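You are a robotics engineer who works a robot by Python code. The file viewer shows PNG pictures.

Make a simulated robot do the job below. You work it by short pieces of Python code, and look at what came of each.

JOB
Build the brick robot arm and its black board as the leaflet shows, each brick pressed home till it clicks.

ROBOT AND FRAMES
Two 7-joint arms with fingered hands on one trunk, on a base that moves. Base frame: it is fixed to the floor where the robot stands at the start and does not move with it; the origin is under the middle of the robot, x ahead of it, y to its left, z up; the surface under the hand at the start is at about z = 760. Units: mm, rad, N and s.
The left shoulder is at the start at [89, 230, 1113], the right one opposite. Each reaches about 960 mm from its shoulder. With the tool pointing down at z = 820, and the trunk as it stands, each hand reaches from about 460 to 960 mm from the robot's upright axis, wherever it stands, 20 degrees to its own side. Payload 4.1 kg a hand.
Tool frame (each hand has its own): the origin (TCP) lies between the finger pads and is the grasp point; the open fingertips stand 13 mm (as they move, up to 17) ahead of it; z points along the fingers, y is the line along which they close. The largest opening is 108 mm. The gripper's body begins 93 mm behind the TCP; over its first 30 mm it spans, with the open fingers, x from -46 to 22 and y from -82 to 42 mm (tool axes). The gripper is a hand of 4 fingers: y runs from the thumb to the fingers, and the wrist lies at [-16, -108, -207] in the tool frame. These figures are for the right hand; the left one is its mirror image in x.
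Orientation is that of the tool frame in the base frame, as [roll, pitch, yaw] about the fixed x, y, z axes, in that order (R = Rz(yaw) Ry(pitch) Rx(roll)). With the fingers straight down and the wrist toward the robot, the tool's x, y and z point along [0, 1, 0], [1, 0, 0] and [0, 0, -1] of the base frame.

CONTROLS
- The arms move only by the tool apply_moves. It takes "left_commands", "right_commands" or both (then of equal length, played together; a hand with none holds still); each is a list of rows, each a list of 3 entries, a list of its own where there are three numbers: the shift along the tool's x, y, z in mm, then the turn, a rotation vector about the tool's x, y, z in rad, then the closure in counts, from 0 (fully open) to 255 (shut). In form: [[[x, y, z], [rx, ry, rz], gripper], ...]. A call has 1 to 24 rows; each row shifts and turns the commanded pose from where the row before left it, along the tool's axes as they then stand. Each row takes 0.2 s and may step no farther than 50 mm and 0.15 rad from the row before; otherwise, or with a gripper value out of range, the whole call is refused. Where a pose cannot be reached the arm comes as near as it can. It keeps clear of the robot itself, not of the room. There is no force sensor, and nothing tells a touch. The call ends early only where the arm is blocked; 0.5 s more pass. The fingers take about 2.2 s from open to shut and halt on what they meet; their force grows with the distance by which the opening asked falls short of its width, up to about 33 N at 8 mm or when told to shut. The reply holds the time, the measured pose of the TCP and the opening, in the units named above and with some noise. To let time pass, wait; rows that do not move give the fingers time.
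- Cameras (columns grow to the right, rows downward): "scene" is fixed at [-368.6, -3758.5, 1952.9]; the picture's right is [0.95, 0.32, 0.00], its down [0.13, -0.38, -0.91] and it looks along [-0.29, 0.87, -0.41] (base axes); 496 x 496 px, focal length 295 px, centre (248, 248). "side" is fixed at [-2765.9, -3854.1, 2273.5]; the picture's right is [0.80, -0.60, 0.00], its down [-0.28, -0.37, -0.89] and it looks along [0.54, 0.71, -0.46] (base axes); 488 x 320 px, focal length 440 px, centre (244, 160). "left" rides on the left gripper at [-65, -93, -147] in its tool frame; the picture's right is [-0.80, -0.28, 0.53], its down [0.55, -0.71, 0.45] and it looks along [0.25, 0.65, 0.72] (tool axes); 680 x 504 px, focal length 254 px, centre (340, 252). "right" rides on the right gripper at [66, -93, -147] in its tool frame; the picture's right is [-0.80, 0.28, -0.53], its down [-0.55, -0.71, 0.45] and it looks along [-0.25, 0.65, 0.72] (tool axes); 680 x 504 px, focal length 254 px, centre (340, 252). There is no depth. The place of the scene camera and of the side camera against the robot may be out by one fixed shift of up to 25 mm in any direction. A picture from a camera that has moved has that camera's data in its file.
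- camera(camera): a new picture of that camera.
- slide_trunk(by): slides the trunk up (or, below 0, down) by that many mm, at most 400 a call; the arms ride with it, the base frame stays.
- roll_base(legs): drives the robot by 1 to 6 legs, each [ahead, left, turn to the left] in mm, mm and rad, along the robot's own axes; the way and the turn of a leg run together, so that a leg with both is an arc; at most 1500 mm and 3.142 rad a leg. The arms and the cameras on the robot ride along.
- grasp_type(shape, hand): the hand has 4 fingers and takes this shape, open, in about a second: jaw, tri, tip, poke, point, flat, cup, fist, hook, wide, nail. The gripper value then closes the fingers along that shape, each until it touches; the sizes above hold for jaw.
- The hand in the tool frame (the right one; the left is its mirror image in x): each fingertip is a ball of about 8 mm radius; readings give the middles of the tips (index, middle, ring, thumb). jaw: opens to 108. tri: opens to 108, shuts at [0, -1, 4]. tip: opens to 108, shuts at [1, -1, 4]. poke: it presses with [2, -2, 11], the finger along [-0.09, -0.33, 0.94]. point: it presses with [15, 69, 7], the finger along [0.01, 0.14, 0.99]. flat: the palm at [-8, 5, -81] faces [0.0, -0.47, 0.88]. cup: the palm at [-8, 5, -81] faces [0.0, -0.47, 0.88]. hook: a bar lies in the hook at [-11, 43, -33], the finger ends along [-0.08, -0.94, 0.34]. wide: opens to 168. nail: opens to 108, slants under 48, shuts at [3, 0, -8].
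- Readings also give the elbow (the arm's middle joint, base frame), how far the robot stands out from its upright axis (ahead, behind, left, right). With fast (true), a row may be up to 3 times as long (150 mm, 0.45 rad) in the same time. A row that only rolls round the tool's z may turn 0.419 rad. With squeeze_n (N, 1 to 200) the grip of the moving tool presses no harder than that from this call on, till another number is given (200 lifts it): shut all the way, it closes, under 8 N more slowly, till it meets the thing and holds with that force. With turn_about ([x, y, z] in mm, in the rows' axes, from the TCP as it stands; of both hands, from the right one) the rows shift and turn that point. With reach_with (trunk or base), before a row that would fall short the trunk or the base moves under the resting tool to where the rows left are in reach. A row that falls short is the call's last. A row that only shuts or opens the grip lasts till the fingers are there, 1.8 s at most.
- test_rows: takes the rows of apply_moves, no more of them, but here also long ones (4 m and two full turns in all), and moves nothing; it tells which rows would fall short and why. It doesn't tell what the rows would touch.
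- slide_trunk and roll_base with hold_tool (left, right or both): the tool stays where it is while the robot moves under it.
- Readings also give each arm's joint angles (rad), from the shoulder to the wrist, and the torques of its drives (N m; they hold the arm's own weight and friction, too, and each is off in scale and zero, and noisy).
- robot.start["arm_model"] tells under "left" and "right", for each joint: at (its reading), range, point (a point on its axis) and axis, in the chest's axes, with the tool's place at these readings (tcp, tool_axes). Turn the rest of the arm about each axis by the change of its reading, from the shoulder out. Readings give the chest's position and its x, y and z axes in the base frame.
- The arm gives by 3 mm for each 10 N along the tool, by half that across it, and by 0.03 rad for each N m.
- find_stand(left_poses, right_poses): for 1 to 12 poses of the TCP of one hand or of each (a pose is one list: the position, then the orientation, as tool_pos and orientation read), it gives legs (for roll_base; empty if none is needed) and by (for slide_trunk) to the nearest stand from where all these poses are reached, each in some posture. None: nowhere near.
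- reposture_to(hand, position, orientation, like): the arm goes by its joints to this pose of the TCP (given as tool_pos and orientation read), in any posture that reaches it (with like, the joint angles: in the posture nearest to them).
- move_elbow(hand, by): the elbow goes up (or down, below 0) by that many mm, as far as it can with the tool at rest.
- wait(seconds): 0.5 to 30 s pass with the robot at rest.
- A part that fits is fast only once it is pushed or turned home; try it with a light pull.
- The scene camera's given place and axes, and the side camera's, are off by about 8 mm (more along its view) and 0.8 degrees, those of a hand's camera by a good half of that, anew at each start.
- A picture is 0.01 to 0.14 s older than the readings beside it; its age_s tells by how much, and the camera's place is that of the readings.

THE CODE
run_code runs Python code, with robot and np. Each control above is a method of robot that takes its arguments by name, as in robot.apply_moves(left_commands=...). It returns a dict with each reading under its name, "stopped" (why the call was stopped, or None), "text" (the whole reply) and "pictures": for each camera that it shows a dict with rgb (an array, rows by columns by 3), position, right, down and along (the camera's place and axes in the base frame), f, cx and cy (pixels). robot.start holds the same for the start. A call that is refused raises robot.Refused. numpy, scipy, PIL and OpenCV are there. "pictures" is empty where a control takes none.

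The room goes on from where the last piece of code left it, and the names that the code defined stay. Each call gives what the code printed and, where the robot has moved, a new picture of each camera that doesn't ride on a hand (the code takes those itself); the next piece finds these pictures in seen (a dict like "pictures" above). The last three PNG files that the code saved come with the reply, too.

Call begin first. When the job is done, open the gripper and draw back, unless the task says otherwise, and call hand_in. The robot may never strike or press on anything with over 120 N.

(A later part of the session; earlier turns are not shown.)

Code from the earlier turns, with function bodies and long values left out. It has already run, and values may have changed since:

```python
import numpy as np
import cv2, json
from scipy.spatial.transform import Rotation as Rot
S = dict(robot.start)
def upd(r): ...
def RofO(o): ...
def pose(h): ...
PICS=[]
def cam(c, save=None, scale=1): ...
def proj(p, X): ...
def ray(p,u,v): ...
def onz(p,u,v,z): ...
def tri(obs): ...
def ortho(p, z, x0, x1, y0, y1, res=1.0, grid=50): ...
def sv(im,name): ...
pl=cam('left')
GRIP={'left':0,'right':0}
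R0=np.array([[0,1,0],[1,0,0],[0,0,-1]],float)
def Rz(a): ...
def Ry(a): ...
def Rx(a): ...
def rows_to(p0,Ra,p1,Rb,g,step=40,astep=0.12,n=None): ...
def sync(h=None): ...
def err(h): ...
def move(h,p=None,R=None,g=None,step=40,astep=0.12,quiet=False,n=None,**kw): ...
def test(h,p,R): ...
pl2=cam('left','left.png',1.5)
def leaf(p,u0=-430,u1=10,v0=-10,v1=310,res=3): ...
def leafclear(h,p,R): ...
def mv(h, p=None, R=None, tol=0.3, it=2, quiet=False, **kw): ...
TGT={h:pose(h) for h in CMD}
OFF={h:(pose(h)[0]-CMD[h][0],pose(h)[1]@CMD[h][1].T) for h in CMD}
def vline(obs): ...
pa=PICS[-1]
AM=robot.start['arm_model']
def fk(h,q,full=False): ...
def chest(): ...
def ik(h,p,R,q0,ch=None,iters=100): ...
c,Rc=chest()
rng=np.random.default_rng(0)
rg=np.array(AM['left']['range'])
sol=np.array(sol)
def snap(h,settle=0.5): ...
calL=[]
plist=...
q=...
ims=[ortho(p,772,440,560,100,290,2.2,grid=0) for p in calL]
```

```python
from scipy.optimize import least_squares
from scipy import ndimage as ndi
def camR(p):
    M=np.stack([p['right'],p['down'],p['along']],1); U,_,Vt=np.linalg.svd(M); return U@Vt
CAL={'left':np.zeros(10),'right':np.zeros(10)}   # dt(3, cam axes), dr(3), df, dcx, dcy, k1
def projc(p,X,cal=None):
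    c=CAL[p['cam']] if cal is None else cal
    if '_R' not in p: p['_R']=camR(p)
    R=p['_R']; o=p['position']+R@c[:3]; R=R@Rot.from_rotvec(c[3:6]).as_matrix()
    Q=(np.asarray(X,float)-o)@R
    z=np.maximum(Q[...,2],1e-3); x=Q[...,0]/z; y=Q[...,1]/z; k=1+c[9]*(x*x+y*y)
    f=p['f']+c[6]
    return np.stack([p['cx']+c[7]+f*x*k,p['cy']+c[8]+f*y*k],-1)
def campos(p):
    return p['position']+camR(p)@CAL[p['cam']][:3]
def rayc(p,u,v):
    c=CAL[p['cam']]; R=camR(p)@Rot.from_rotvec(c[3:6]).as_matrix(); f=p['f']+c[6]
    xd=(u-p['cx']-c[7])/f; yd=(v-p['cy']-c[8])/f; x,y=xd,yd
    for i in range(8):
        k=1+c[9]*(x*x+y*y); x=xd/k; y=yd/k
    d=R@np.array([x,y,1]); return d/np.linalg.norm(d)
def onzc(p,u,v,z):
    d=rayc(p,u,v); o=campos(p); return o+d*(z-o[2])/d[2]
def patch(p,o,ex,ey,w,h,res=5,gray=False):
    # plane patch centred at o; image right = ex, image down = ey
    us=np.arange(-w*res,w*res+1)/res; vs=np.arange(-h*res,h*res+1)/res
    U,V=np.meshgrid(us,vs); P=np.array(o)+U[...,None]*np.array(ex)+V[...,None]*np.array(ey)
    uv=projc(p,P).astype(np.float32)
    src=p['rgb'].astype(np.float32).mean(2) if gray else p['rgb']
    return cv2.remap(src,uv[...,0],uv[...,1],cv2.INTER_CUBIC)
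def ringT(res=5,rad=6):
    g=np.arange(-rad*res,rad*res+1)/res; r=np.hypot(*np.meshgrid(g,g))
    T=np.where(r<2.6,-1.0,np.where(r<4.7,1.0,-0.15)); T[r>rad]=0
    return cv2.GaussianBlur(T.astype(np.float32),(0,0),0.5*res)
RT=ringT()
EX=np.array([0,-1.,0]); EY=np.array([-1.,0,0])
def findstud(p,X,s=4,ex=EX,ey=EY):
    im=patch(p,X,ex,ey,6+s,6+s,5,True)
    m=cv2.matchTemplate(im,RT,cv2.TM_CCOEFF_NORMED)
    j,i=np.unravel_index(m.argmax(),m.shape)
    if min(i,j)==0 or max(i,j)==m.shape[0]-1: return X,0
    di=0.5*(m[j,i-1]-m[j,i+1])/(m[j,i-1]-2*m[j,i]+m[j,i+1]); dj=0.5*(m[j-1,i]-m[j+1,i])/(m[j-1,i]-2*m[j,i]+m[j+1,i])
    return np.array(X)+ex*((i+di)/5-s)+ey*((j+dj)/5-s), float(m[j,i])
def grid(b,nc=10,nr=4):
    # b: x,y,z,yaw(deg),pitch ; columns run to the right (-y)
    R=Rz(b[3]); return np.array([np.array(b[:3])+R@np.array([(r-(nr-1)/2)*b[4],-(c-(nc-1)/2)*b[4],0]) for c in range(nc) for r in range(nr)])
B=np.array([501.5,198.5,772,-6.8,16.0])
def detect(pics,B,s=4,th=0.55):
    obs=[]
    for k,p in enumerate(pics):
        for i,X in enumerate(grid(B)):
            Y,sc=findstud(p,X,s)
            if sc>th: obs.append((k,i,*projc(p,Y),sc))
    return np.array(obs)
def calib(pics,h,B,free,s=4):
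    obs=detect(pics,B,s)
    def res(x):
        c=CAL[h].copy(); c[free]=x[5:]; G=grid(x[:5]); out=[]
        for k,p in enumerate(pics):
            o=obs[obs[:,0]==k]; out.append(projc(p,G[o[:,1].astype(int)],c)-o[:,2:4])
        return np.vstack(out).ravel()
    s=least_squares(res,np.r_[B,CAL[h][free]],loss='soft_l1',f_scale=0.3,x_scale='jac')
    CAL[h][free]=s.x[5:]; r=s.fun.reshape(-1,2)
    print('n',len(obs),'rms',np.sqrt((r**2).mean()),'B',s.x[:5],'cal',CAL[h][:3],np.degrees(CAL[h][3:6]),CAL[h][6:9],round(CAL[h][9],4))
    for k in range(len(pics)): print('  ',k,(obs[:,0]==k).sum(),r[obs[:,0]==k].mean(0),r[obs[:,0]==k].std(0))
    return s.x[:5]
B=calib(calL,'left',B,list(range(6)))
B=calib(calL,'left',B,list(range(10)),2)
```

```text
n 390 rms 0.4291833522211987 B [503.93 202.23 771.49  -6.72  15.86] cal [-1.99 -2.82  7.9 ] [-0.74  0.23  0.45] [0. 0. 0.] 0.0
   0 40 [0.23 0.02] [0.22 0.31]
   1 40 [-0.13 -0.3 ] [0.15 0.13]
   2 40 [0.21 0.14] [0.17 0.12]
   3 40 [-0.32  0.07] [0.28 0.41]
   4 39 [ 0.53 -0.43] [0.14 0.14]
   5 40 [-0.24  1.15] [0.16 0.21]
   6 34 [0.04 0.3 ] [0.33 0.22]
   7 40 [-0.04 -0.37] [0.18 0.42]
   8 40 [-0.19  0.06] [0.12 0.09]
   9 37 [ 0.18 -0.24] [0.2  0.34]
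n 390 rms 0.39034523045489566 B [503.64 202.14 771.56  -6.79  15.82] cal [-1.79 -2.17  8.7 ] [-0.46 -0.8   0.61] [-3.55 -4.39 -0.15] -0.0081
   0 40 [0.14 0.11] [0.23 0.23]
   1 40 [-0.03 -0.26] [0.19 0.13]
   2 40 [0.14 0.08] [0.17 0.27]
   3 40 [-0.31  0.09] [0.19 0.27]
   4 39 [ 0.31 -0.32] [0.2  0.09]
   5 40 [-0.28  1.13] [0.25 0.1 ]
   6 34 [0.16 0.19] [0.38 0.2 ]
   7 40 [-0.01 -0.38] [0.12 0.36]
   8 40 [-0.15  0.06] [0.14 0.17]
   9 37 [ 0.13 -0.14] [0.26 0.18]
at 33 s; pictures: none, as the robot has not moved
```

```python
print([(p['id'],p['cam'],p['position']) for p in PICS[:14]])
def slack(p,d):
    q=dict(p); R=camR(p); Rn=Rot.from_rotvec(d[3:6]).as_matrix()@R
    q['position']=p['position']+d[:3]; q['_R']=Rn; return q
def bundle(pics,B,free,s=2,sp=0.4,sr=0.0012,fixpitch=None,verbose=True,hs=None):
    obs=detect(pics,B,s); hs=hs or sorted(set(p['cam'] for p in pics)); n=len(pics); nf=len(free)
    def res(x,full=True):
        b=x[:5].copy()
        if fixpitch: b[4]=fixpitch
        cs={h:CAL[h].copy() for h in CAL}
        for j,h in enumerate(hs): cs[h][free]=x[5+j*nf:5+(j+1)*nf]
        D=x[5+len(hs)*nf:].reshape(n,6); G=grid(b); out=[]
        for k,p in enumerate(pics):
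            o=obs[obs[:,0]==k]; out.append((projc(slack(p,D[k]),G[o[:,1].astype(int)],cs[p['cam']])-o[:,2:4]).ravel()/0.2)
        out.append((D/np.array([sp]*3+[sr]*3)).ravel())
        return np.concatenate(out)
    x0=np.r_[B,np.concatenate([CAL[h][free] for h in hs]),np.zeros(6*n)]
    s=least_squares(res,x0,loss='soft_l1',f_scale=1.5,x_scale='jac',max_nfev=40)
    sd=np.sqrt(np.diag(np.linalg.pinv(s.jac.T@s.jac)))
    b=s.x[:5].copy()
    if fixpitch: b[4]=fixpitch
    print('n',len(obs),'rms px',0.2*np.sqrt((s.fun[:2*len(obs)]**2).mean()),'cost',s.cost,'B',b,'sd',sd[:5])
    for j,h in enumerate(hs):
        CAL[h][free]=s.x[5+j*nf:5+(j+1)*nf]
        print(h,CAL[h][:3],np.degrees(CAL[h][3:6]),CAL[h][6:9],round(CAL[h][9],4),'sd',sd[5+j*nf:5+(j+1)*nf])
    if verbose: print(s.x[5+len(hs)*nf:].reshape(n,6)*[1,1,1,57.3,57.3,57.3])
    return b
far=[PICS[4],PICS[5],PICS[12]]
B=bundle(calL+far,B,list(range(10)),s=3)
CAL['left'][6:]=0; CAL['left'][7:9]=-0.5
B=bundle(calL+far,B,list(range(6)),s=3,verbose=False)
```

```text
[(0, 'left', array([ 343.9,  286.7, 1311.2])), (1, 'right', array([ 495.4,  -96.8, 1212.2])), (2, 'left', array([ 145. ,  129.2, 1311.5])), (3, 'right', array([ 297.4, -255.6, 1211.6])), (4, 'left', array([ 405.7,  169.2, 1148.3])), (5, 'left', array([ 533.2,  156. , 1071.1])), (6, 'left', array([ 533.3,  156.1, 1071.1])), (7, 'left', array([ 533.3,  156.1, 1071.1])), (8, 'left', array([ 533.3,  156.1, 1071.1])), (9, 'left', array([ 533.3,  156.1, 1071.1])), (10, 'left', array([ 533.3,  156.1, 1071.1])), (11, 'left', array([ 533.3,  156.1, 1071.1])), (12, 'left', array([ 478.8,   72.5, 1112.2])), (13, 'left', array([397.4, 216.8, 998.6]))]
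n 500 rms px 0.08140343031127416 cost 95.91559688705695 B [503.27 201.06 770.51  -6.94  16.04] sd [0.52 0.48 0.86 0.17 0.04]
left [-1.43  1.41  4.47] [0.24 0.06 0.15] [-0.24 -0.33 -0.19] -0.0007 sd [0.62 0.79 0.93 0.   0.   0.   0.63 0.47 0.37 0.  ]
[[-0.23  0.06  0.3  -0.02 -0.    0.01]
 [ 0.6  -0.03 -0.02 -0.01 -0.05  0.05]
 [ 0.09 -0.16  0.26  0.   -0.01  0.03]
 [-0.45  0.47  0.08  0.04 -0.01 -0.02]
 [-0.04 -0.26 -0.5  -0.03  0.05  0.01]
 [-0.04  0.37 -0.46  0.08  0.01  0.07]
 [ 0.02 -0.17 -0.8  -0.01  0.01 -0.03]
 [ 0.81  0.05 -0.51  0.02 -0.02 -0.15]
 [-0.13 -0.13  1.22  0.01  0.02 -0.02]
 [-0.18 -0.78  0.43 -0.08 -0.02 -0.01]
 [ 0.14  0.03 -0.1  -0.02 -0.01  0.06]
 [-0.13  0.25  0.59  0.04  0.04 -0.02]
 [-0.07  0.14 -0.17 -0.    0.02 -0.05]]
n 500 rms px 0.0824573921818668 cost 98.34976594586334 B [503.28 201.13 770.47  -6.91  16.03] sd [0.51 0.47 0.86 0.16 0.03]
left [-1.52  1.43  4.27] [0.29 0.04 0.13] [ 0.  -0.5 -0.5] 0.0 sd [0.59 0.79 0.84 0.   0.   0.  ]
at 33 s; pictures: none, as the robot has not moved
```

```python
B[4]=16.0
mv('left',[400,300,950],R0,it=1); print(S['left_elbow'],S['left_joint angles'],S['stands out'])
plr=[([440,60,900],Rz(20)@R0),([470,90,860],Rz(40)@R0),([430,110,860],Rz(60)@Ry(-10)@R0),([470,100,880],Rz(70)@Ry(-25)@R0),([430,130,880],Rz(30)@Rx(15)@R0),([400,120,870],Rz(30)@Ry(-20)@R0),([480,60,870],Rz(50)@Rx(-15)@R0)]
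q=S['right_joint angles']
for p_,R_ in plr:
    q,e,el,mg=ik('right',p_,R_,q); print(p_,round(leafclear('right',p_,R_)),round(e,4),el,round(mg,2),q)
```

```text
left at [400.1 300.5 952.9] e [0.1 0.5 2.9] [-0.06 -0.03  0.07] off [-0.9  3.8 -2.2] gap 107.6 t 34.1
[233.9, 12.1, 1280.1] [2.087, 0.201, 2.206, 1.705, -1.325, -1.199, -1.546] [684.0, 289.0, 510.0, 555.0]
[440, 60, 900] 142 0.0001 [ 270.44 -315.68 1072.65] 0.56 [ 1.5   0.16 -1.    1.19 -2.29  1.39 -2.23]
[470, 90, 860] 102 0.0 [ 262.2  -295.35 1045.13] 0.25 [ 1.44  0.09 -0.97  0.93 -2.15  1.11 -2.75]
[430, 110, 860] 156 0.0008 [ 269.03 -337.07 1036.22] 0.0 [ 1.4   0.19 -1.11  1.11 -1.93  0.83 -3.  ]
[470, 100, 880] 147 0.6296 [ 261.   -364.37  991.16] 0.0 [ 1.26  0.22 -0.99  1.02 -1.57  0.61 -3.  ]
[430, 130, 880] 144 0.0 [ 268.26 -299.49 1092.9 ] 0.55 [ 1.57  0.14 -1.25  1.   -1.87  0.92 -2.33]
[400, 120, 870] 181 0.0 [ 266.72 -295.68 1137.64] 0.4 [ 1.7   0.17 -1.45  1.44 -2.47  1.05 -1.7 ]
[480, 60, 870] 105 0.0001 [ 266.69 -300.45 1151.19] 0.24 [ 1.74  0.2  -1.54  1.01 -1.79  0.86 -2.76]
at 34 s; pictures: scene, side
```

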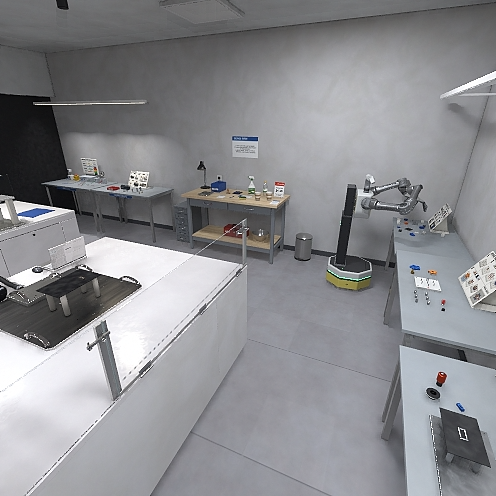

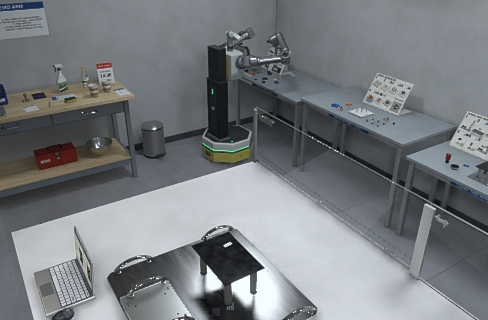

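```python
def OofR(R): return [float(a) for a in Rot.from_matrix(R).as_euler('xyz')]
def resync(h):
    sync(h); TGT[h]=pose(h); OFF[h]=(np.zeros(3),np.eye(3))
def repost(h,p,R,like):
    r=upd(robot.reposture_to(hand=h,position=[float(a) for a in p],orientation=OofR(R),like=[float(a) for a in like]))
    resync(h); print(S[h+'_tool_pos'],S[h+'_joint angles'],S[h+'_elbow'],S['time_s']); return r
q=np.array(S['right_joint angles']); q[4]+=np.pi; q[5]*=-1; q[6]+=np.pi
q,e,el,mg=ik('right',[390,-320,1040],Rz(15)@R0,q); print(q,e,el,mg)
qq=q
for p_,R_ in plr:
    qq,e,el,mg=ik('right',p_,R_,qq); print(p_,round(e,4),el,round(mg,2),qq)
repost('right',[390,-320,1040],Rz(15)@R0,q)
print(pose('left')[0])
```

```text
[ 1.19  1.04 -0.68  2.26  1.19 -1.65  1.08] 5.075893555378218e-05 [ 179.11 -649.52 1091.22] 0.2524602920813508
[440, 60, 900] 0.0001 [ 266.86 -319.25 1040.78] 0.54 [ 1.43  0.15 -1.17  1.51  0.77 -1.46  1.25]
[470, 90, 860] 0.0001 [ 262.61 -305.46 1033.69] 0.51 [ 1.42  0.11 -1.21  1.3   0.9  -1.14  0.83]
[430, 110, 860] 0.0 [ 264.33 -344.84 1010.05] 0.59 [ 1.34  0.19 -1.22  1.49  0.88 -0.9   0.61]
[470, 100, 880] 0.0 [ 265.11 -384.71 1002.06] 0.69 [ 1.29  0.29 -1.19  1.45  1.03 -0.54  0.29]
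[430, 130, 880] 0.0 [ 251.84 -296.02  999.3 ] 0.46 [ 1.33  0.05 -1.06  1.37  0.81 -1.2   1.08]
[400, 120, 870] 0.0 [ 246.04 -314.63  968.61] 0.49 [ 1.26  0.08 -1.29  1.62  0.26 -1.3   1.33]
[480, 60, 870] 0.0 [ 270.63 -322.65 1061.95] 0.58 [ 1.49  0.18 -1.33  1.39  0.86 -1.14  0.69]
[389.8, -320.1, 1039.7] [1.192, 1.045, -0.67, 2.276, 1.197, -1.663, 1.091] [175.8, -650.6, 1091.0] 39.1
[401.7 301.3 952.9]
at 39 s; pictures: scene, side
```

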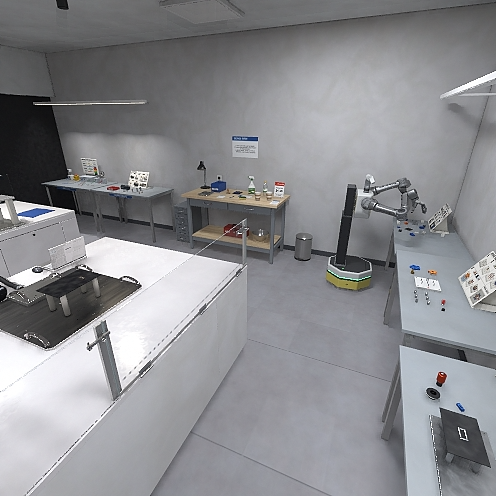

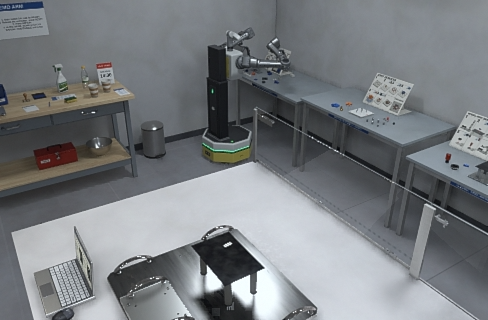

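```python
calR=[]
for p_,R_ in plr:
    r=mv('right',p_,R_,it=1)
    if r['stopped']: break
    calR.append(snap('right',1.0)); print('   ',pose('right')[0],S['right_elbow'],S['right_joint angles'],S['chest position'],pose('left')[0])
ims=[ortho(p,770.5,440,560,100,290,2.2,grid=0) for p in calR]
while len(ims)%3: ims.append(ims[0]*0)
sv(np.vstack([np.hstack(ims[i:i+3]) for i in range(0,len(ims),3)]),'o.png')
sv(cv2.resize(calR[3]['rgb'],None,fx=1.5,fy=1.5,interpolation=cv2.INTER_CUBIC),'right.png')
```

```text
right at [445.1  59.4 900.6] e [ 5.1 -0.6  0.6] [-0.54  0.15 -0.17] off [ 5.1 -0.6  0.6] gap 107.9 t 41.9
    [445.2  60.7 900.2] [266.6, -317.2, 1042.2] [1.435, 0.152, -1.161, 1.504, 0.778, -1.477, 1.239] [-193.3, -155.1, 1085.1] [400.2 303.3 951.6]
right at [467.1  91.8 860.2] e [-2.9  1.8  0.2] [ 0.22 -0.08 -0.05] off [2.2 1.2 0.8] gap 107.9 t 44.2
    [466.3  92.6 859.3] [262.0, -306.0, 1028.2] [1.408, 0.117, -1.183, 1.339, 0.871, -1.169, 0.843] [-193.2, -155.0, 1085.1] [400.2 303.3 951.6]
right at [429.2 109.1 859.2] e [-0.8 -0.9 -0.8] [0.44 0.08 0.17] off [1.4 0.3 0. ] gap 107.9 t 46.9
    [429.2 109.2 859.3] [259.8, -349.0, 1003.9] [1.319, 0.201, -1.196, 1.522, 0.857, -0.925, 0.613] [-192.6, -155.5, 1086.3] [400.2 303.3 951.6]
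right at [470.2 100.4 879.8] e [ 0.2  0.4 -0.2] [-0.54  0.14 -0.03] off [ 1.6  0.7 -0.2] gap 107.9 t 49.1
    [469.9 100.5 879.6] [264.7, -384.4, 988.8] [1.269, 0.279, -1.15, 1.473, 1.009, -0.597, 0.286] [-192.5, -155.7, 1086.3] [400.2 303.3 951.6]
right at [428.4 129.  878.8] e [-1.6 -1.  -1.2] [ 0.24  0.18 -0.13] off [ 0.  -0.3 -1.4] gap 107.9 t 51.9
    [428.6 128.8 878.8] [250.0, -301.3, 997.7] [1.323, 0.066, -1.061, 1.408, 0.801, -1.211, 1.1] [-192.6, -155.3, 1086.8] [400.2 303.3 951.6]
right at [401.8 120.9 871.2] e [1.8 0.9 1.2] [ 0.16 -0.27  0.09] off [ 1.8  0.6 -0.2] gap 107.9 t 54.1
    [401.8 121.2 871.1] [243.0, -317.0, 967.6] [1.255, 0.089, -1.281, 1.639, 0.258, -1.312, 1.316] [-192.8, -155.4, 1086.2] [400.2 303.3 951.6]
right at [478.8  59.9 871. ] e [-1.2 -0.1  1. ] [-0.31 -0.06 -0.02] off [0.6 0.5 0.8] gap 107.9 t 56.5
    [479.1  59.7 871.3] [273.4, -324.8, 1053.4] [1.475, 0.187, -1.295, 1.422, 0.838, -1.18, 0.686] [-192.8, -154.5, 1083.4] [400.2 303.3 951.5]
at 57 s; pictures: scene, side, o.png, right.png
```

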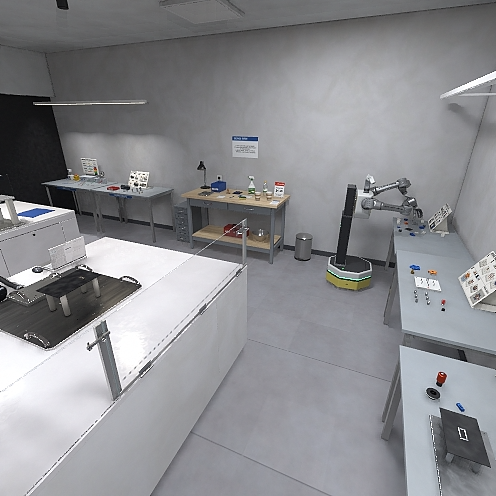

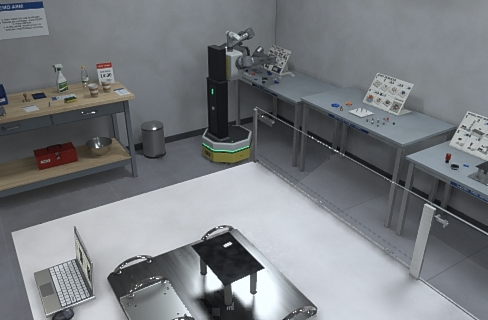

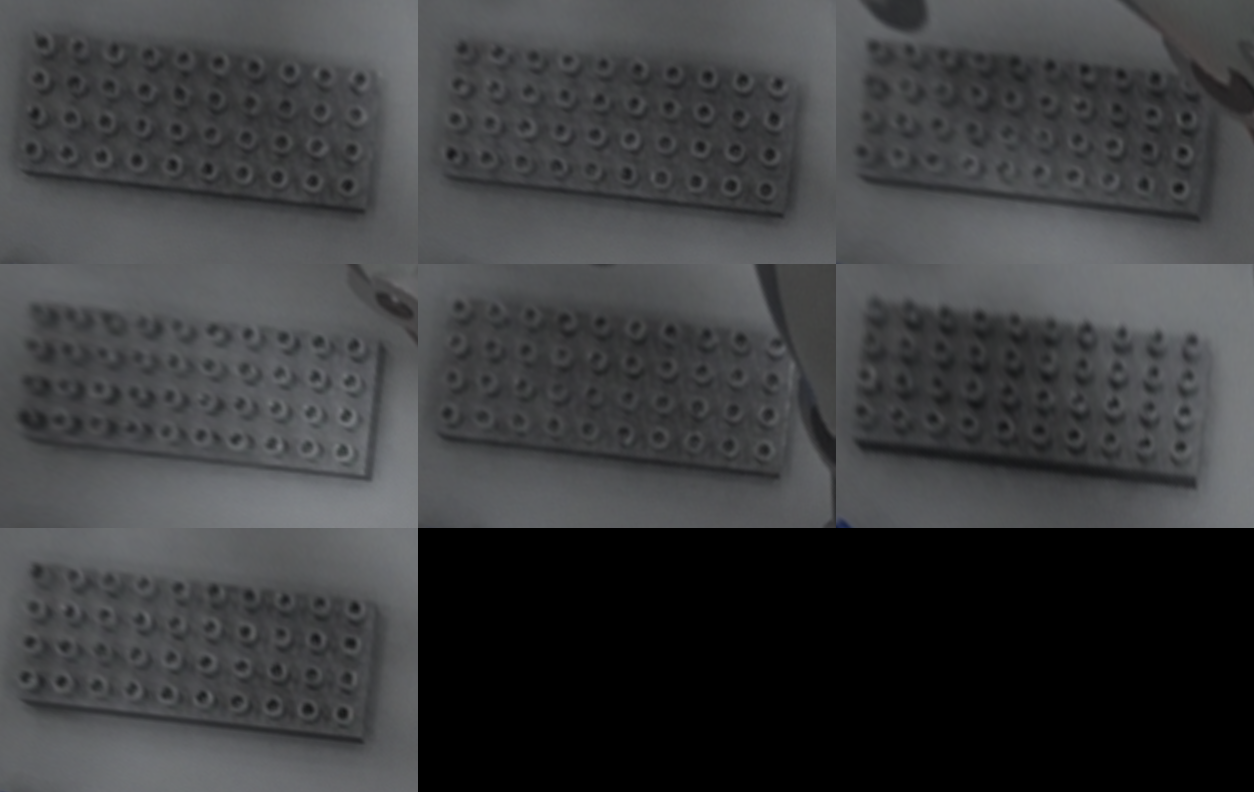

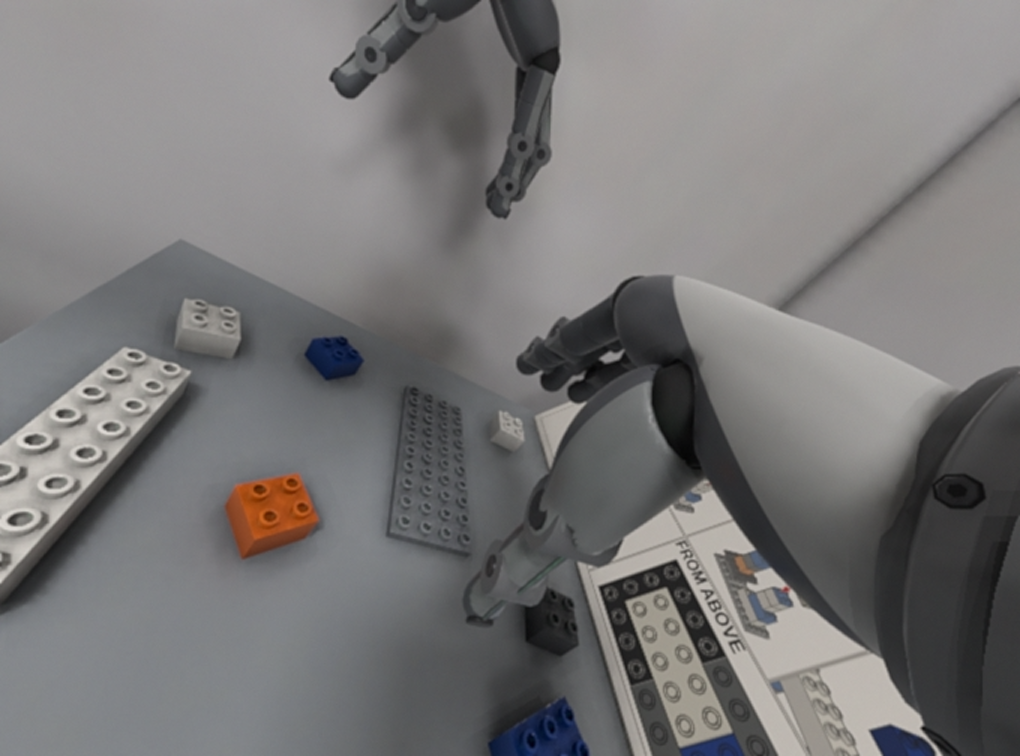

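```python
CAL['right'][7:9]=-0.5
# coarse start from the seen shift
Bt=np.array([505.5,202.5,770.5,-6.9,16.0])
obs=detect(calR,Bt,5,0.5)
def resR(c):
    cc=CAL['right'].copy(); cc[:6]=c; G=grid(B); out=[]
    for k,p in enumerate(calR):
        o=obs[obs[:,0]==k]; out.append(projc(p,G[o[:,1].astype(int)],cc)-o[:,2:4])
    return np.r_[np.vstack(out).ravel(),c[:3]/2,c[3:]/0.004]
s=least_squares(resR,np.zeros(6),loss='soft_l1',f_scale=0.5); CAL['right'][:6]=s.x; print(len(obs),s.x[:3],np.degrees(s.x[3:]),np.median(np.abs(s.fun)))
B=bundle(calL+far+calR,B,list(range(6)),s=2,fixpitch=16.0,sp=0.5)
```

```text
241 [-4.11 -2.21 -2.5 ] [-0.58  0.11 -0.17] 0.46011132218254147
n 720 rms px 0.08781008808388575 cost 155.1285077113679 B [503.65 201.21 770.55  -6.85  16.  ] sd [0.47 0.45 0.78 0.14 0.  ]
left [-1.43  1.24  4.8 ] [0.27 0.01 0.08] [ 0.  -0.5 -0.5] 0.0 sd [0.54 0.71 0.62 0.   0.   0.  ]
right [-3.27 -0.55 -1.63] [-0.34  0.01  0.21] [ 0.  -0.5 -0.5] 0.0 sd [0.93 0.69 0.64 0.   0.   0.  ]
[[-0.18  0.04  0.29 -0.02 -0.    0.  ]
 [ 0.7  -0.08  0.06 -0.01 -0.04  0.05]
 [ 0.15 -0.27  0.41 -0.01 -0.01  0.03]
 [-0.34  0.25  0.09  0.03 -0.01 -0.02]
 [ 0.04 -0.4  -0.72 -0.01  0.03  0.01]
 [-0.04  0.52 -0.56  0.07  0.01  0.08]
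 [-0.   -0.07 -0.82  0.    0.01 -0.03]
 [ 0.87 -0.01 -0.56  0.02 -0.02 -0.15]
 [-0.15 -0.11  1.32  0.01  0.02 -0.02]
 [-0.03 -0.74  0.42 -0.06 -0.04 -0.  ]
 [ 0.15  0.09 -0.22 -0.02  0.    0.06]
 [-0.32  0.31  0.74  0.02  0.05 -0.02]
 [-0.13  0.34 -0.21  0.    0.02 -0.04]
 [-0.32  0.09 -0.56 -0.    0.09  0.  ]
 [ 0.37  0.56  0.82  0.06 -0.05  0.02]
 [ 0.09 -0.1   0.7   0.01 -0.03  0.05]
 [-0.08  0.38  0.38  0.05 -0.02 -0.03]
 [-0.02 -0.05 -0.6  -0.03  0.04  0.02]
 [ 0.3  -0.44 -0.49 -0.02  0.02 -0.1 ]
 [-0.93 -0.35 -0.02  0.01  0.02  0.01]]
at 57 s; pictures: none, as the robot has not moved
```

```python
mv('right',[400,0,900],Rz(45)@Ry(-25)@R0,it=1)
mv('left',[440,230,900],Rz(-7)@R0,it=1)
def shape(h,s):
    r=upd(robot.grasp_type(shape=s,hand=h)); GRIP[h]=0; return r
def grip(h,g,**kw):
    GRIP[h]=int(g); r=upd(robot.apply_moves(**{h+'_commands':[[[0,0,0],[0,0,0],int(g)]]},**kw)); return r
shape('left','tri')
TT={}
for g in (0,60,100,140,160,180,200,255):
    grip('left',g); upd(robot.wait(seconds=0.5)); TT[g]=(S['left_finger_gap'],np.array(S['left_fingertips'])); print(g,S['left_finger_gap'],S['left_fingertips'])
    if g==180:
        a=cam('right'); b=cam('left')
sv(cv2.resize(a['rgb'],None,fx=2,fy=2,interpolation=cv2.INTER_CUBIC),'right.png');sv(cv2.resize(b['rgb'],None,fx=2,fy=2,interpolation=cv2.INTER_CUBIC),'left.png')
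```

```text
right at [399.7  -2.8 900. ] e [-0.3 -2.8  0. ] [0.21 0.11 0.33] off [ 0.3 -2.3  0.8] gap 107.9 t 59.0
left at [440.3 232.1 901.1] e [0.3 2.1 1.1] [0.48 0.15 0.14] off [-0.6  5.9 -1.1] gap 107.6 t 60.1
0 105.4 [[-9.7, 60.7, 3.5], [9.5, 62.5, 4.2], [26.7, -6.9, -59.9], [7.0, -60.7, 1.8]]
60 81.6 [[-9.3, 48.3, 4.3], [10.4, 48.2, 3.9], [26.1, -8.7, -60.2], [5.5, -49.1, 3.3]]
100 64.6 [[-8.9, 40.3, 4.0], [8.8, 40.8, 3.8], [26.1, -8.7, -60.2], [3.5, -40.6, 2.8]]
140 48.5 [[-9.6, 30.7, 4.4], [9.3, 32.6, 3.8], [26.8, -8.2, -59.2], [3.2, -32.4, 2.7]]
160 39.5 [[-8.8, 27.7, 4.3], [8.8, 28.4, 5.0], [26.8, -8.4, -59.5], [1.5, -28.6, 2.7]]
180 30.7 [[-9.4, 23.1, 4.9], [8.5, 22.7, 3.9], [26.8, -8.4, -59.5], [2.1, -23.9, 3.2]]
200 22.0 [[-9.8, 18.7, 6.0], [9.5, 20.5, 4.9], [26.8, -8.4, -59.5], [1.0, -19.6, 3.0]]
255 0.0 [[-10.7, 6.2, 5.8], [10.7, -13.0, -6.3], [27.1, -7.6, -65.5], [-3.4, 2.6, -0.1]]
at 75 s; pictures: scene, side, right.png, left.png
```

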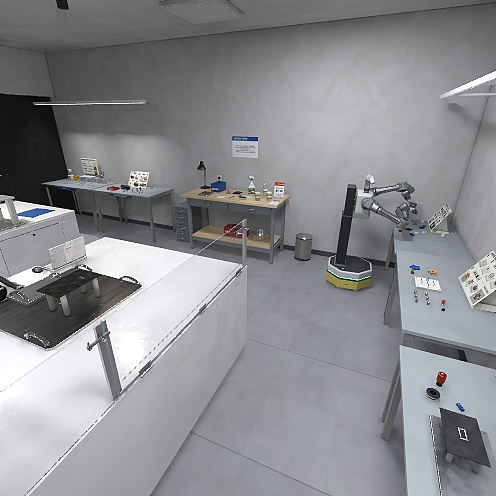

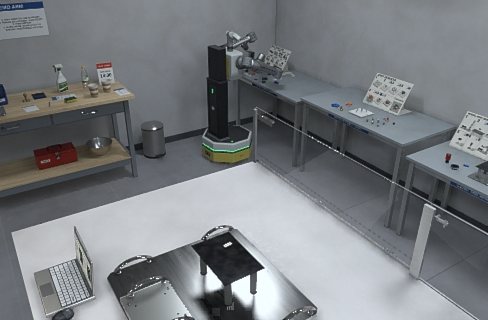

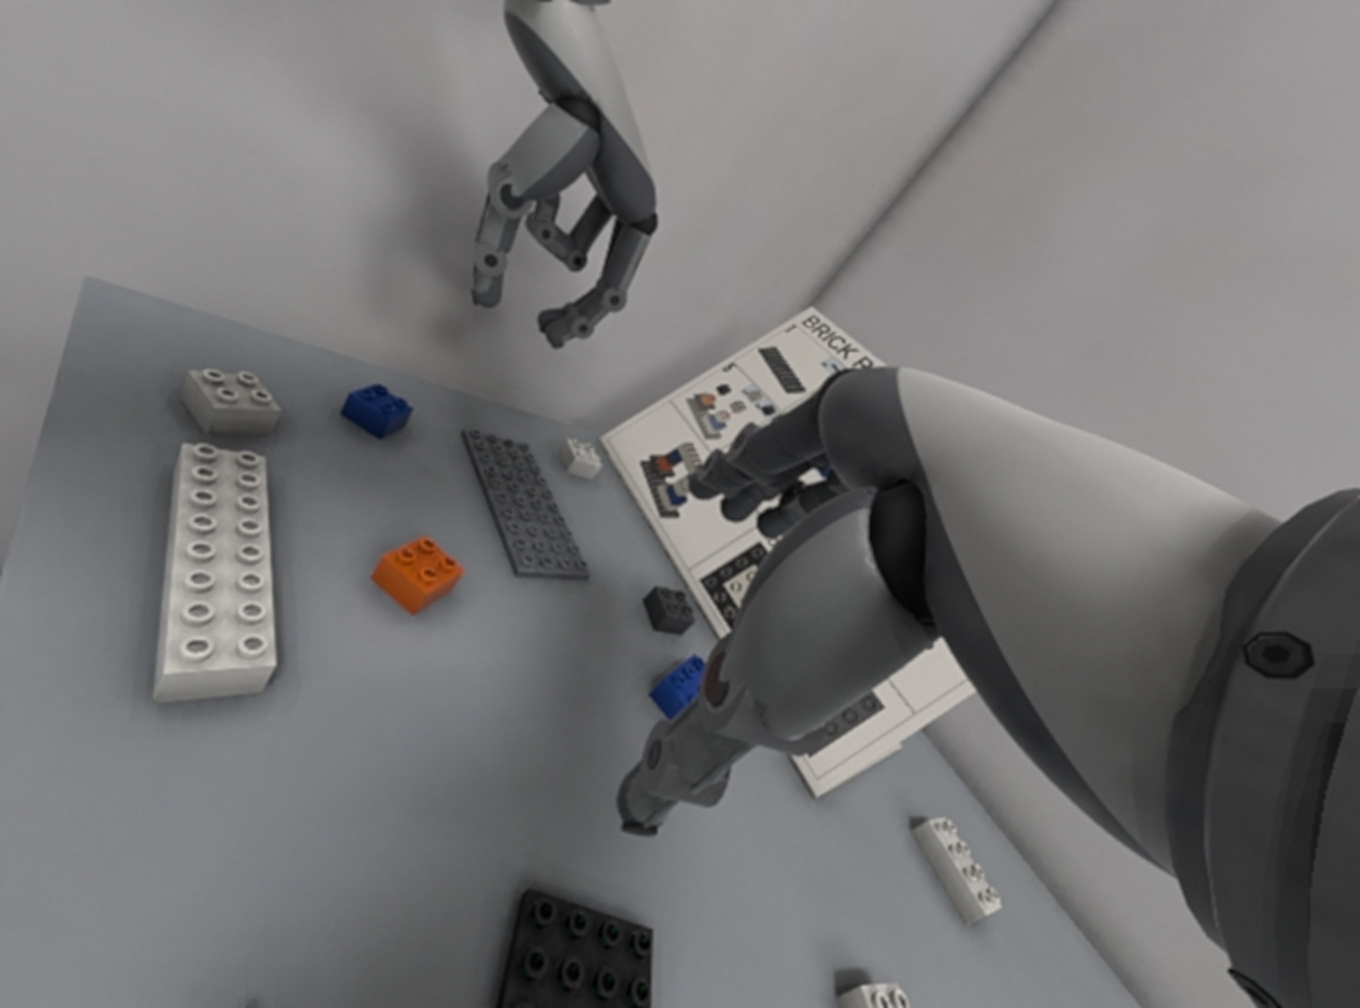

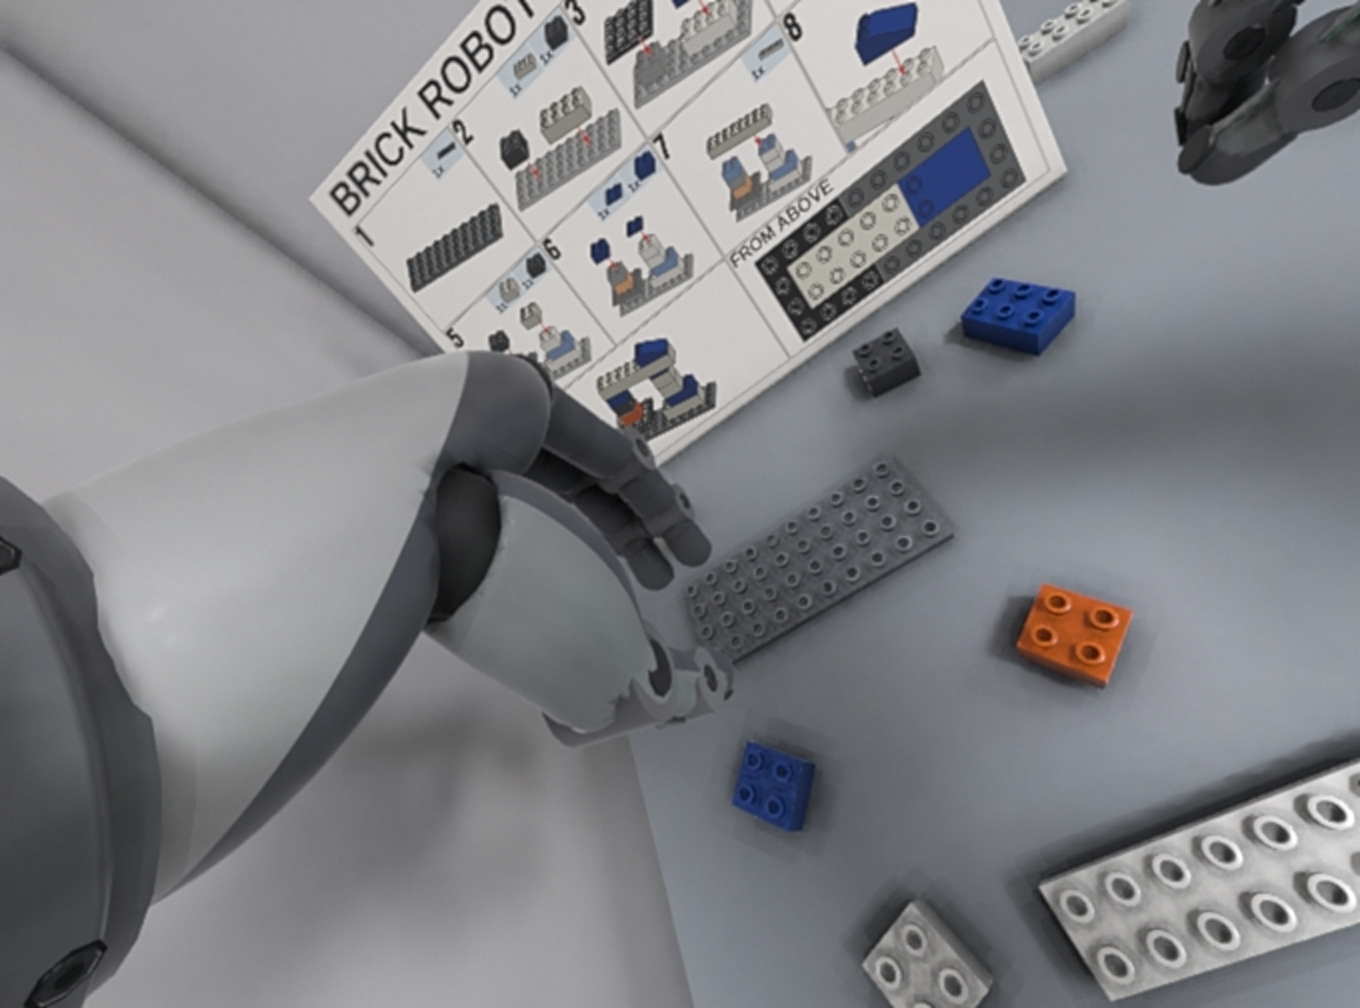

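```python
grip('left',0)
ZT=760.7; SH=3.4; CL=0.1
def mk(nx,ny,h,slope=False):
    a=nx*8-CL; b=ny*8-CL
    P=dict(nx=nx,ny=ny,h=h,a=a,b=b,slope=slope)
    st=[[(i-(nx-1)/2)*16,(j-(ny-1)/2)*16,h+SH] for i in range(nx) for j in range(ny)]
    if slope:   # studs at +y, falls toward -y
        st=[s for s in st if s[1]>15]; lip=3.4
        prof=[(b,0),(b,h),(b-16+CL,h),(-b,lip),(-b,0)]
    else: prof=[(b,0),(b,h),(-b,h),(-b,0)]
    n=len(prof); V=np.array([[s*a,y,z] for s in(-1,1) for y,z in prof],float)
    F=[list(range(n)),list(range(n,2*n))]+[[i,(i+1)%n,n+(i+1)%n,n+i] for i in range(n)]
    cen=V.mean(0); N=[];D=[]
    for f in F:
        nn=np.cross(V[f[1]]-V[f[0]],V[f[2]]-V[f[1]]); nn/=np.linalg.norm(nn)
        if nn@(V[f[0]]-cen)<0: nn=-nn
        N.append(nn); D.append(nn@V[f[0]])
    E={}
    for k,f in enumerate(F):
        for i in range(len(f)): E.setdefault(tuple(sorted((f[i],f[(i+1)%len(f)]))),[]).append(k)
    P.update(V=V,N=np.array(N),D=np.array(D),E=E,studs=np.array(st,float)); return P
BH=19.2; PH=6.4
b22=mk(2,2,BH); b23=mk(2,3,BH); b24=mk(2,4,BH); b28=mk(2,8,BH); p22=mk(2,2,PH); p44=mk(4,4,PH); s23=mk(2,3,BH,True); base=mk(4,10,PH)
def hidden(P,T,X,o,own=False):
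    # is the sight line X->o cut by part P at pose T (studs too)?
    t,R=T; x=(X-t)@R; c=(o-t)@R; d=c-x; d/=np.linalg.norm(d,axis=1,keepdims=True)
    hid=np.zeros(len(X),bool)
    if not own:
        den=d@P['N'].T; num=P['D']+0.5-x@P['N'].T
        with np.errstate(divide='ignore',invalid='ignore'): tt=num/den
        t0=np.where(den<0,tt,-1e9).max(1); t1=np.where(den>0,tt,1e9).min(1)
        hid|=(t1>np.maximum(t0,3.0))
    for zz in (P['h']+0.3,P['h']+SH/2,P['h']+SH):
        with np.errstate(divide='ignore',invalid='ignore'): tt=(zz-x[:,2])/d[:,2]
        q=x+d*tt[:,None]
        dd=np.linalg.norm(q[:,None,:2]-P['studs'][None,:,:2],axis=2).min(1)
        hid|=(tt>0.2)&(dd<6.0)
    return hid
def caphid(caps,X,o):
    hid=np.zeros(len(X),bool); d=o-X; L=np.linalg.norm(d,axis=1); d=d/L[:,None]
    for c,r in caps:
        t=np.clip(((c-X)*d).sum(1),0,L); hid|=np.linalg.norm(X+d*t[:,None]-c,axis=1)<r
    return hid
def fingercaps(h,tool=None,tips=None):
    p,R=tool or pose(h); tips=np.array(S[h+'_fingertips']) if tips is None else tips; caps=[]
    for i,tp in enumerate(tips):
        if tp[2]<-30: continue
        dirn=np.array([0,0.62,-0.78]) if i<3 else np.array([0,-0.15,-1.0])
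        for s in range(0,50,5): caps.append((p+R@(tp+dirn*s),9.5+(0.05*s if i<3 else 0.12*s)))
    return caps
def edgepts(P,T,p,caps=(),occ=(),ds=1.5,skipbottom=False):
    t,R=T; o=campos(p); c=R.T@(o-t); front=(P['N']@c-P['D'])/np.linalg.norm(c); out=[]
    for (i,j),fs in P['E'].items():
        fr=front[fs]
        if fr.max()<=0.0: continue
        A,Bv=P['V'][i],P['V'][j]
        if skipbottom and A[2]==0 and Bv[2]==0: continue
        # drop edges of faces seen nearly edge-on
        if np.any((fr>-0.0)&(fr<0.10)): continue
        L=np.linalg.norm(Bv-A); u=(Bv-A)/L
        for s in np.arange(1.8,L-1.7,ds): out.append(np.r_[A+u*s,u])
    if not out: return np.zeros((0,6))
    out=np.array(out); X=t+out[:,:3]@R.T
    ok=~hidden(P,T,X,o,True)&~caphid(caps,X,o)
    for Q,TQ in occ: ok&=~hidden(Q,TQ,X,o)
    return out[ok]
def measure(P,T,p,w=2.5,caps=(),occ=(),sw=2,skipbottom=False,th=0.5,edges=True):
    t,R=T; o=campos(p)
    if '_f' not in p: p['_f']=p['rgb'].astype(np.float32)
    e=edgepts(P,T,p,caps,occ,skipbottom=skipbottom) if edges else np.zeros((0,6)); EM=[]
    if len(e):
        X=t+e[:,:3]@R.T; uv=projc(p,X); tg=projc(p,X+e[:,3:]@R.T)-uv; tg/=np.linalg.norm(tg,axis=1,keepdims=True); nn=np.c_[-tg[:,1],tg[:,0]]
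        ss=np.arange(-w-1,w+1.01,0.25); prof=0
        for a in (-1.5,-0.5,0.5,1.5):
            q=(uv[:,None]+nn[:,None]*ss[None,:,None]+a*tg[:,None]).astype(np.float32)
            prof=prof+cv2.remap(p['_f'],q[...,0],q[...,1],cv2.INTER_CUBIC)/4
        g=np.linalg.norm(ndi.gaussian_filter1d(prof,1.5,axis=1,order=1),axis=2)*4
        for k in range(len(e)):
            if not(3<uv[k,0]<676 and 3<uv[k,1]<500): continue
            gk=g[k]; wt=gk*np.exp(-0.5*(ss/(w*1.0))**2); pk=[m for m in range(4,len(ss)-4) if gk[m]>=gk[m-1] and gk[m]>gk[m+1]]
            if not pk: continue
            m=max(pk,key=lambda m:wt[m])
            if gk[m]<4: continue
            s0=ss[m]+0.25*0.5*(gk[m-1]-gk[m+1])/(gk[m-1]-2*gk[m]+gk[m+1])
            EM.append(np.r_[e[k,:3],uv[k]+nn[k]*s0,nn[k],min(1,gk[m]/15)])
    SM=[]; X=t+P['studs']@R.T
    ok=~caphid([(c,r+3.5) for c,r in caps],X,o)
    for Q,TQ in occ:
        for dx,dy in((0,0),(5,0),(-5,0),(0,5),(0,-5)): ok&=~hidden(Q,TQ,X+R@[dx,dy,0.05],o)
        ok&=~(((((X-TQ[0])@TQ[1])@Q['N'].T-Q['D'])<0).all(1))
    for s,x in zip(P['studs'][ok],X[ok]):
        u=projc(p,x)
        if not(8<u[0]<672 and 8<u[1]<496): continue
        Y,sc=findstud(p,x,sw,-R[:,1],-R[:,0])
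        if sc>th: SM.append(np.r_[s,projc(p,Y),sc])
    return np.array(EM).reshape(-1,8),np.array(SM).reshape(-1,6)
def pert(T,x): return (T[0]+x[:3],Rot.from_rotvec(x[3:6]).as_matrix()@T[1])
def fit(P,T,pics,dof=(0,1,5),ws=(4,2.5,1.5,1.5),caps=(),occ=(),prior=None,verbose=True,skipbottom=False,edges=True,sws=None,wstud=1.0):
    dof=list(dof); T0=T
    for it,w in enumerate(ws):
        M=[measure(P,T,p,w,caps,occ,sw=(sws[it] if sws else int(max(2,w))),skipbottom=skipbottom,edges=edges) for p in pics]
        def res(y):
            x=np.zeros(6); x[dof]=y; t,R=pert(T,x); out=[]
            for p,(EM,SM) in zip(pics,M):
                if len(EM): out.append(((projc(p,t+EM[:,:3]@R.T)-EM[:,3:5])*EM[:,5:7]).sum(1)*EM[:,7]/0.6)
                if len(SM): out.append((projc(p,t+SM[:,:3]@R.T)-SM[:,3:5]).ravel()/0.2*wstud)
            d=np.r_[t-T0[0],np.degrees(Rot.from_matrix(R@T0[1].T).as_rotvec())]
            out.append(d/(np.array(prior) if prior is not None else 50))
            return np.concatenate(out)
        s=least_squares(res,np.zeros(len(dof)),loss='soft_l1' if it==0 else 'cauchy',f_scale=1.0,x_scale=np.array([1,1,1,.03,.03,.03])[dof])
        x=np.zeros(6); x[dof]=s.x; T=pert(T,x)
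    sd=np.zeros(6); sd[dof]=np.sqrt(np.diag(np.linalg.pinv(s.jac.T@s.jac))); sd[3:]*=57.3
    if verbose: print('fit',T[0],'rpy',ang(T[1]),'n',[(len(a),len(b)) for a,b in M],'med',round(float(np.median(np.abs(s.fun))),2),'sd',sd)
    return T
def ang(R): return np.degrees(Rot.from_matrix(R).as_euler('xyz'))
def view(p,items,cen=None,half=50,k=6,gain=1.0,draw=True):
    cen=items[0][1][0]+[0,0,10] if cen is None else np.array(cen); c=np.round(projc(p,cen)).astype(int)
    x0,y0=c[0]-half,c[1]-half
    M=np.array([[k,0,-k*x0],[0,k,-k*y0]],float)
    im=cv2.warpAffine(p['rgb'],M,(2*half*k,2*half*k),flags=cv2.INTER_CUBIC)
    if gain!=1: im=(255*np.clip(im/255.*gain,0,1)**0.8).astype(np.uint8)
    if not draw: return im
    o=campos(p)
    for n,(P,(t,R)) in enumerate(items):
        col=[(0,255,0),(255,0,255),(255,255,0),(0,255,255)][n%4]
        cc=R.T@(o-t); front=P['N']@cc-P['D']; pts=[]
        for (i,j),fs in P['E'].items():
            if front[fs].max()>0:
                L=np.linalg.norm(P['V'][i]-P['V'][j]); pts+=[P['V'][i]+(P['V'][j]-P['V'][i])*s for s in np.linspace(0,1,int(L/1.5)+2)]
        for s in P['studs']: pts+=[s+4.8*np.array([np.cos(a),np.sin(a),0]) for a in np.arange(0,6.28,0.52)]
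        X=t+np.array(pts)@R.T; ok=np.ones(len(X),bool)
        for m,(Q,TQ) in enumerate(items):
            if m!=n: ok&=~hidden(Q,TQ,X,o)
        for u in (projc(p,X[ok])-[x0,y0])*k: cv2.circle(im,(int(round(u[0])),int(round(u[1]))),1,col,-1)
    return im
def TP(x,y,yaw,z=None): return (np.array([x,y,ZT if z is None else z],float),Rz(yaw))
pp=[calL[0],calL[6],calL[8],PICS[5]]
for p in pp: print(projc(p,[585,70,780]))
sv(np.hstack([ortho(p,ZT+BH+SH,520,630,-30,110,4,grid=20) for p in (calL[0],PICS[12])]),'o.png')
```

```text
[532.17 128.07]
[501.02 248.69]
[554.18 223.56]
[654.4  343.76]
at 78 s; pictures: scene, side, o.png
```

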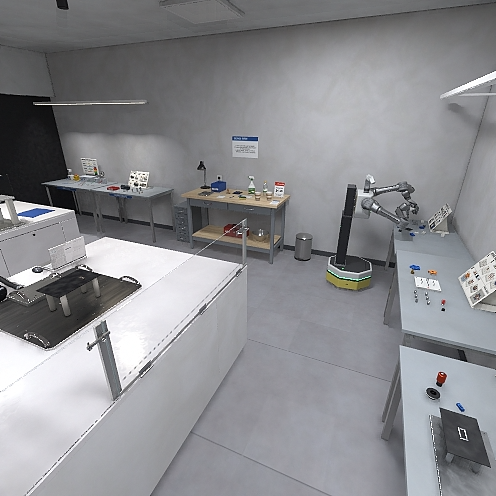

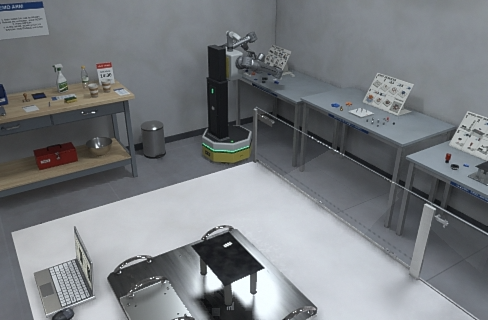

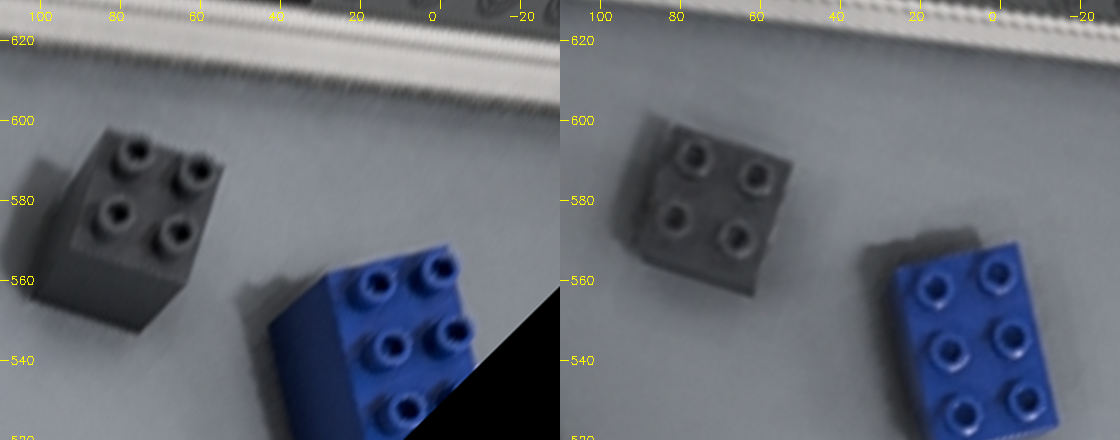

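```python
proj=projc
def coarse(P,p,x,y,z=None,rad=14,yaws=np.arange(-90,90,2.0)):
    z=ZT if z is None else z
    W=int(rad+max(P['a'],P['b'])*1.42+8)
    im=patch(p,[x,y,z+P['h']+SH],EX,EY,W,W,5,True); m=cv2.matchTemplate(im,RT,cv2.TM_CCOEFF_NORMED); c=(m.shape[0]-1)/2
    d=np.arange(-rad,rad+.1,0.4); DX,DY=np.meshgrid(d,d,indexing='ij'); best=(-9,)
    for yw in yaws:
        st=P['studs']@Rz(yw).T; sc=0
        for s in st: sc=sc+cv2.remap(m,(c-(DY+s[1])*5).astype(np.float32),(c-(DX+s[0])*5).astype(np.float32),cv2.INTER_LINEAR)/len(st)
        i=np.unravel_index(sc.argmax(),sc.shape)
        if sc[i]>best[0]: best=(float(sc[i]),x+DX[i],y+DY[i],yw)
    return TP(best[1],best[2],best[3],z),best[0]
T,sc=coarse(b22,calL[8],581,71,yaws=np.arange(-45,45,2.)); print(T[0],ang(T[1]),sc)
TB=TP(B[0],B[1],B[3])
def register(p,P=base,T=None,occ=(),caps=(),verbose=True,edges=False,items=None):
    # correct a picture's camera pose so that the known part(s) fit; returns a corrected picture
    items=items or [(P,TB if T is None else T)]
    q=dict(p); D=np.zeros(6)
    for w in (3,2):
        M=[measure(Pk,Tk,q,w,caps,list(occ)+[it for j,it in enumerate(items) if j!=k],sw=w,edges=edges,skipbottom=True) for k,(Pk,Tk) in enumerate(items)]
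        def res(d):
            qq=slack(p,d); out=[d/np.array([.6]*3+[.0015]*3)]
            for (Pk,(t,R)),(EM,SM) in zip(items,M):
                if len(EM): out.append(((projc(qq,t+EM[:,:3]@R.T)-EM[:,3:5])*EM[:,5:7]).sum(1)*EM[:,7]/0.6)
                if len(SM): out.append((projc(qq,t+SM[:,:3]@R.T)-SM[:,3:5]).ravel()/0.2)
            return np.concatenate(out)
        s=least_squares(res,D,loss='soft_l1',x_scale=[1,1,1,.005,.005,.005]); D=s.x; q=slack(p,D)
    if verbose: print('reg',p['cam'],D[:3],np.degrees(D[3:]),'n',[(len(a),len(b)) for a,b in M],'med',round(float(np.median(np.abs(s.fun))),2))
    q['D']=D
    return q
pp=[register(p) for p in (calL[0],calL[6],calL[8],calR[6])]
T1=fit(b22,T,pp,dof=(0,1,2,5),ws=(2,1.5),edges=False)
T2=fit(b22,T,pp,dof=(0,1,2,5),ws=(2,1.5),wstud=0.001,skipbottom=True)
sv(np.hstack([view(p,[(b22,T1)],half=35,k=6,gain=1.8) for p in pp[:3]]),'o.png')
Tb1=fit(base,TB,pp,dof=(0,1,2,5),ws=(2,1.5),wstud=0.001,skipbottom=True)
sv(np.hstack([view(register(calL[4]),[(base,TB)],half=100,k=6,gain=1.5)]),'o2.png')
```

```text
[581.8  74.6 760.7] [  0.   0. -17.] 0.6259403824806213
reg left [-0.19  0.06  0.26] [-0.03 -0.    0.  ] n [(0, 40)] med 0.21
reg left [ 0.   -0.05 -0.91] [-0.    0.01 -0.03] n [(0, 34)] med 0.17
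reg left [-0.14 -0.11  1.27] [ 0.01  0.02 -0.02] n [(0, 40)] med 0.28
reg right [-1.02 -0.38 -0.04] [0.02 0.02 0.01] n [(0, 37)] med 0.3
fit [582.16  73.95 760.16] rpy [  0.     0.   -17.91] n [(0, 2), (0, 1), (0, 4), (0, 2)] med 0.29 sd [0.16 0.15 0.29 0.   0.   0.5 ]
fit [582.3   74.31 758.98] rpy [  0.     0.   -17.85] n [(95, 2), (102, 1), (102, 4), (95, 2)] med 0.42 sd [0.11 0.1  0.17 0.   0.   0.27]
fit [504.03 201.6  758.72] rpy [ 0.   0.  -6.8] n [(269, 40), (154, 34), (250, 40), (236, 37)] med 0.15 sd [0.05 0.06 0.12 0.   0.   0.04]
reg left [ 0.05 -0.45 -0.79] [-0.    0.04  0.02] n [(0, 39)] med 0.24
at 78 s; pictures: o.png, o2.png
```

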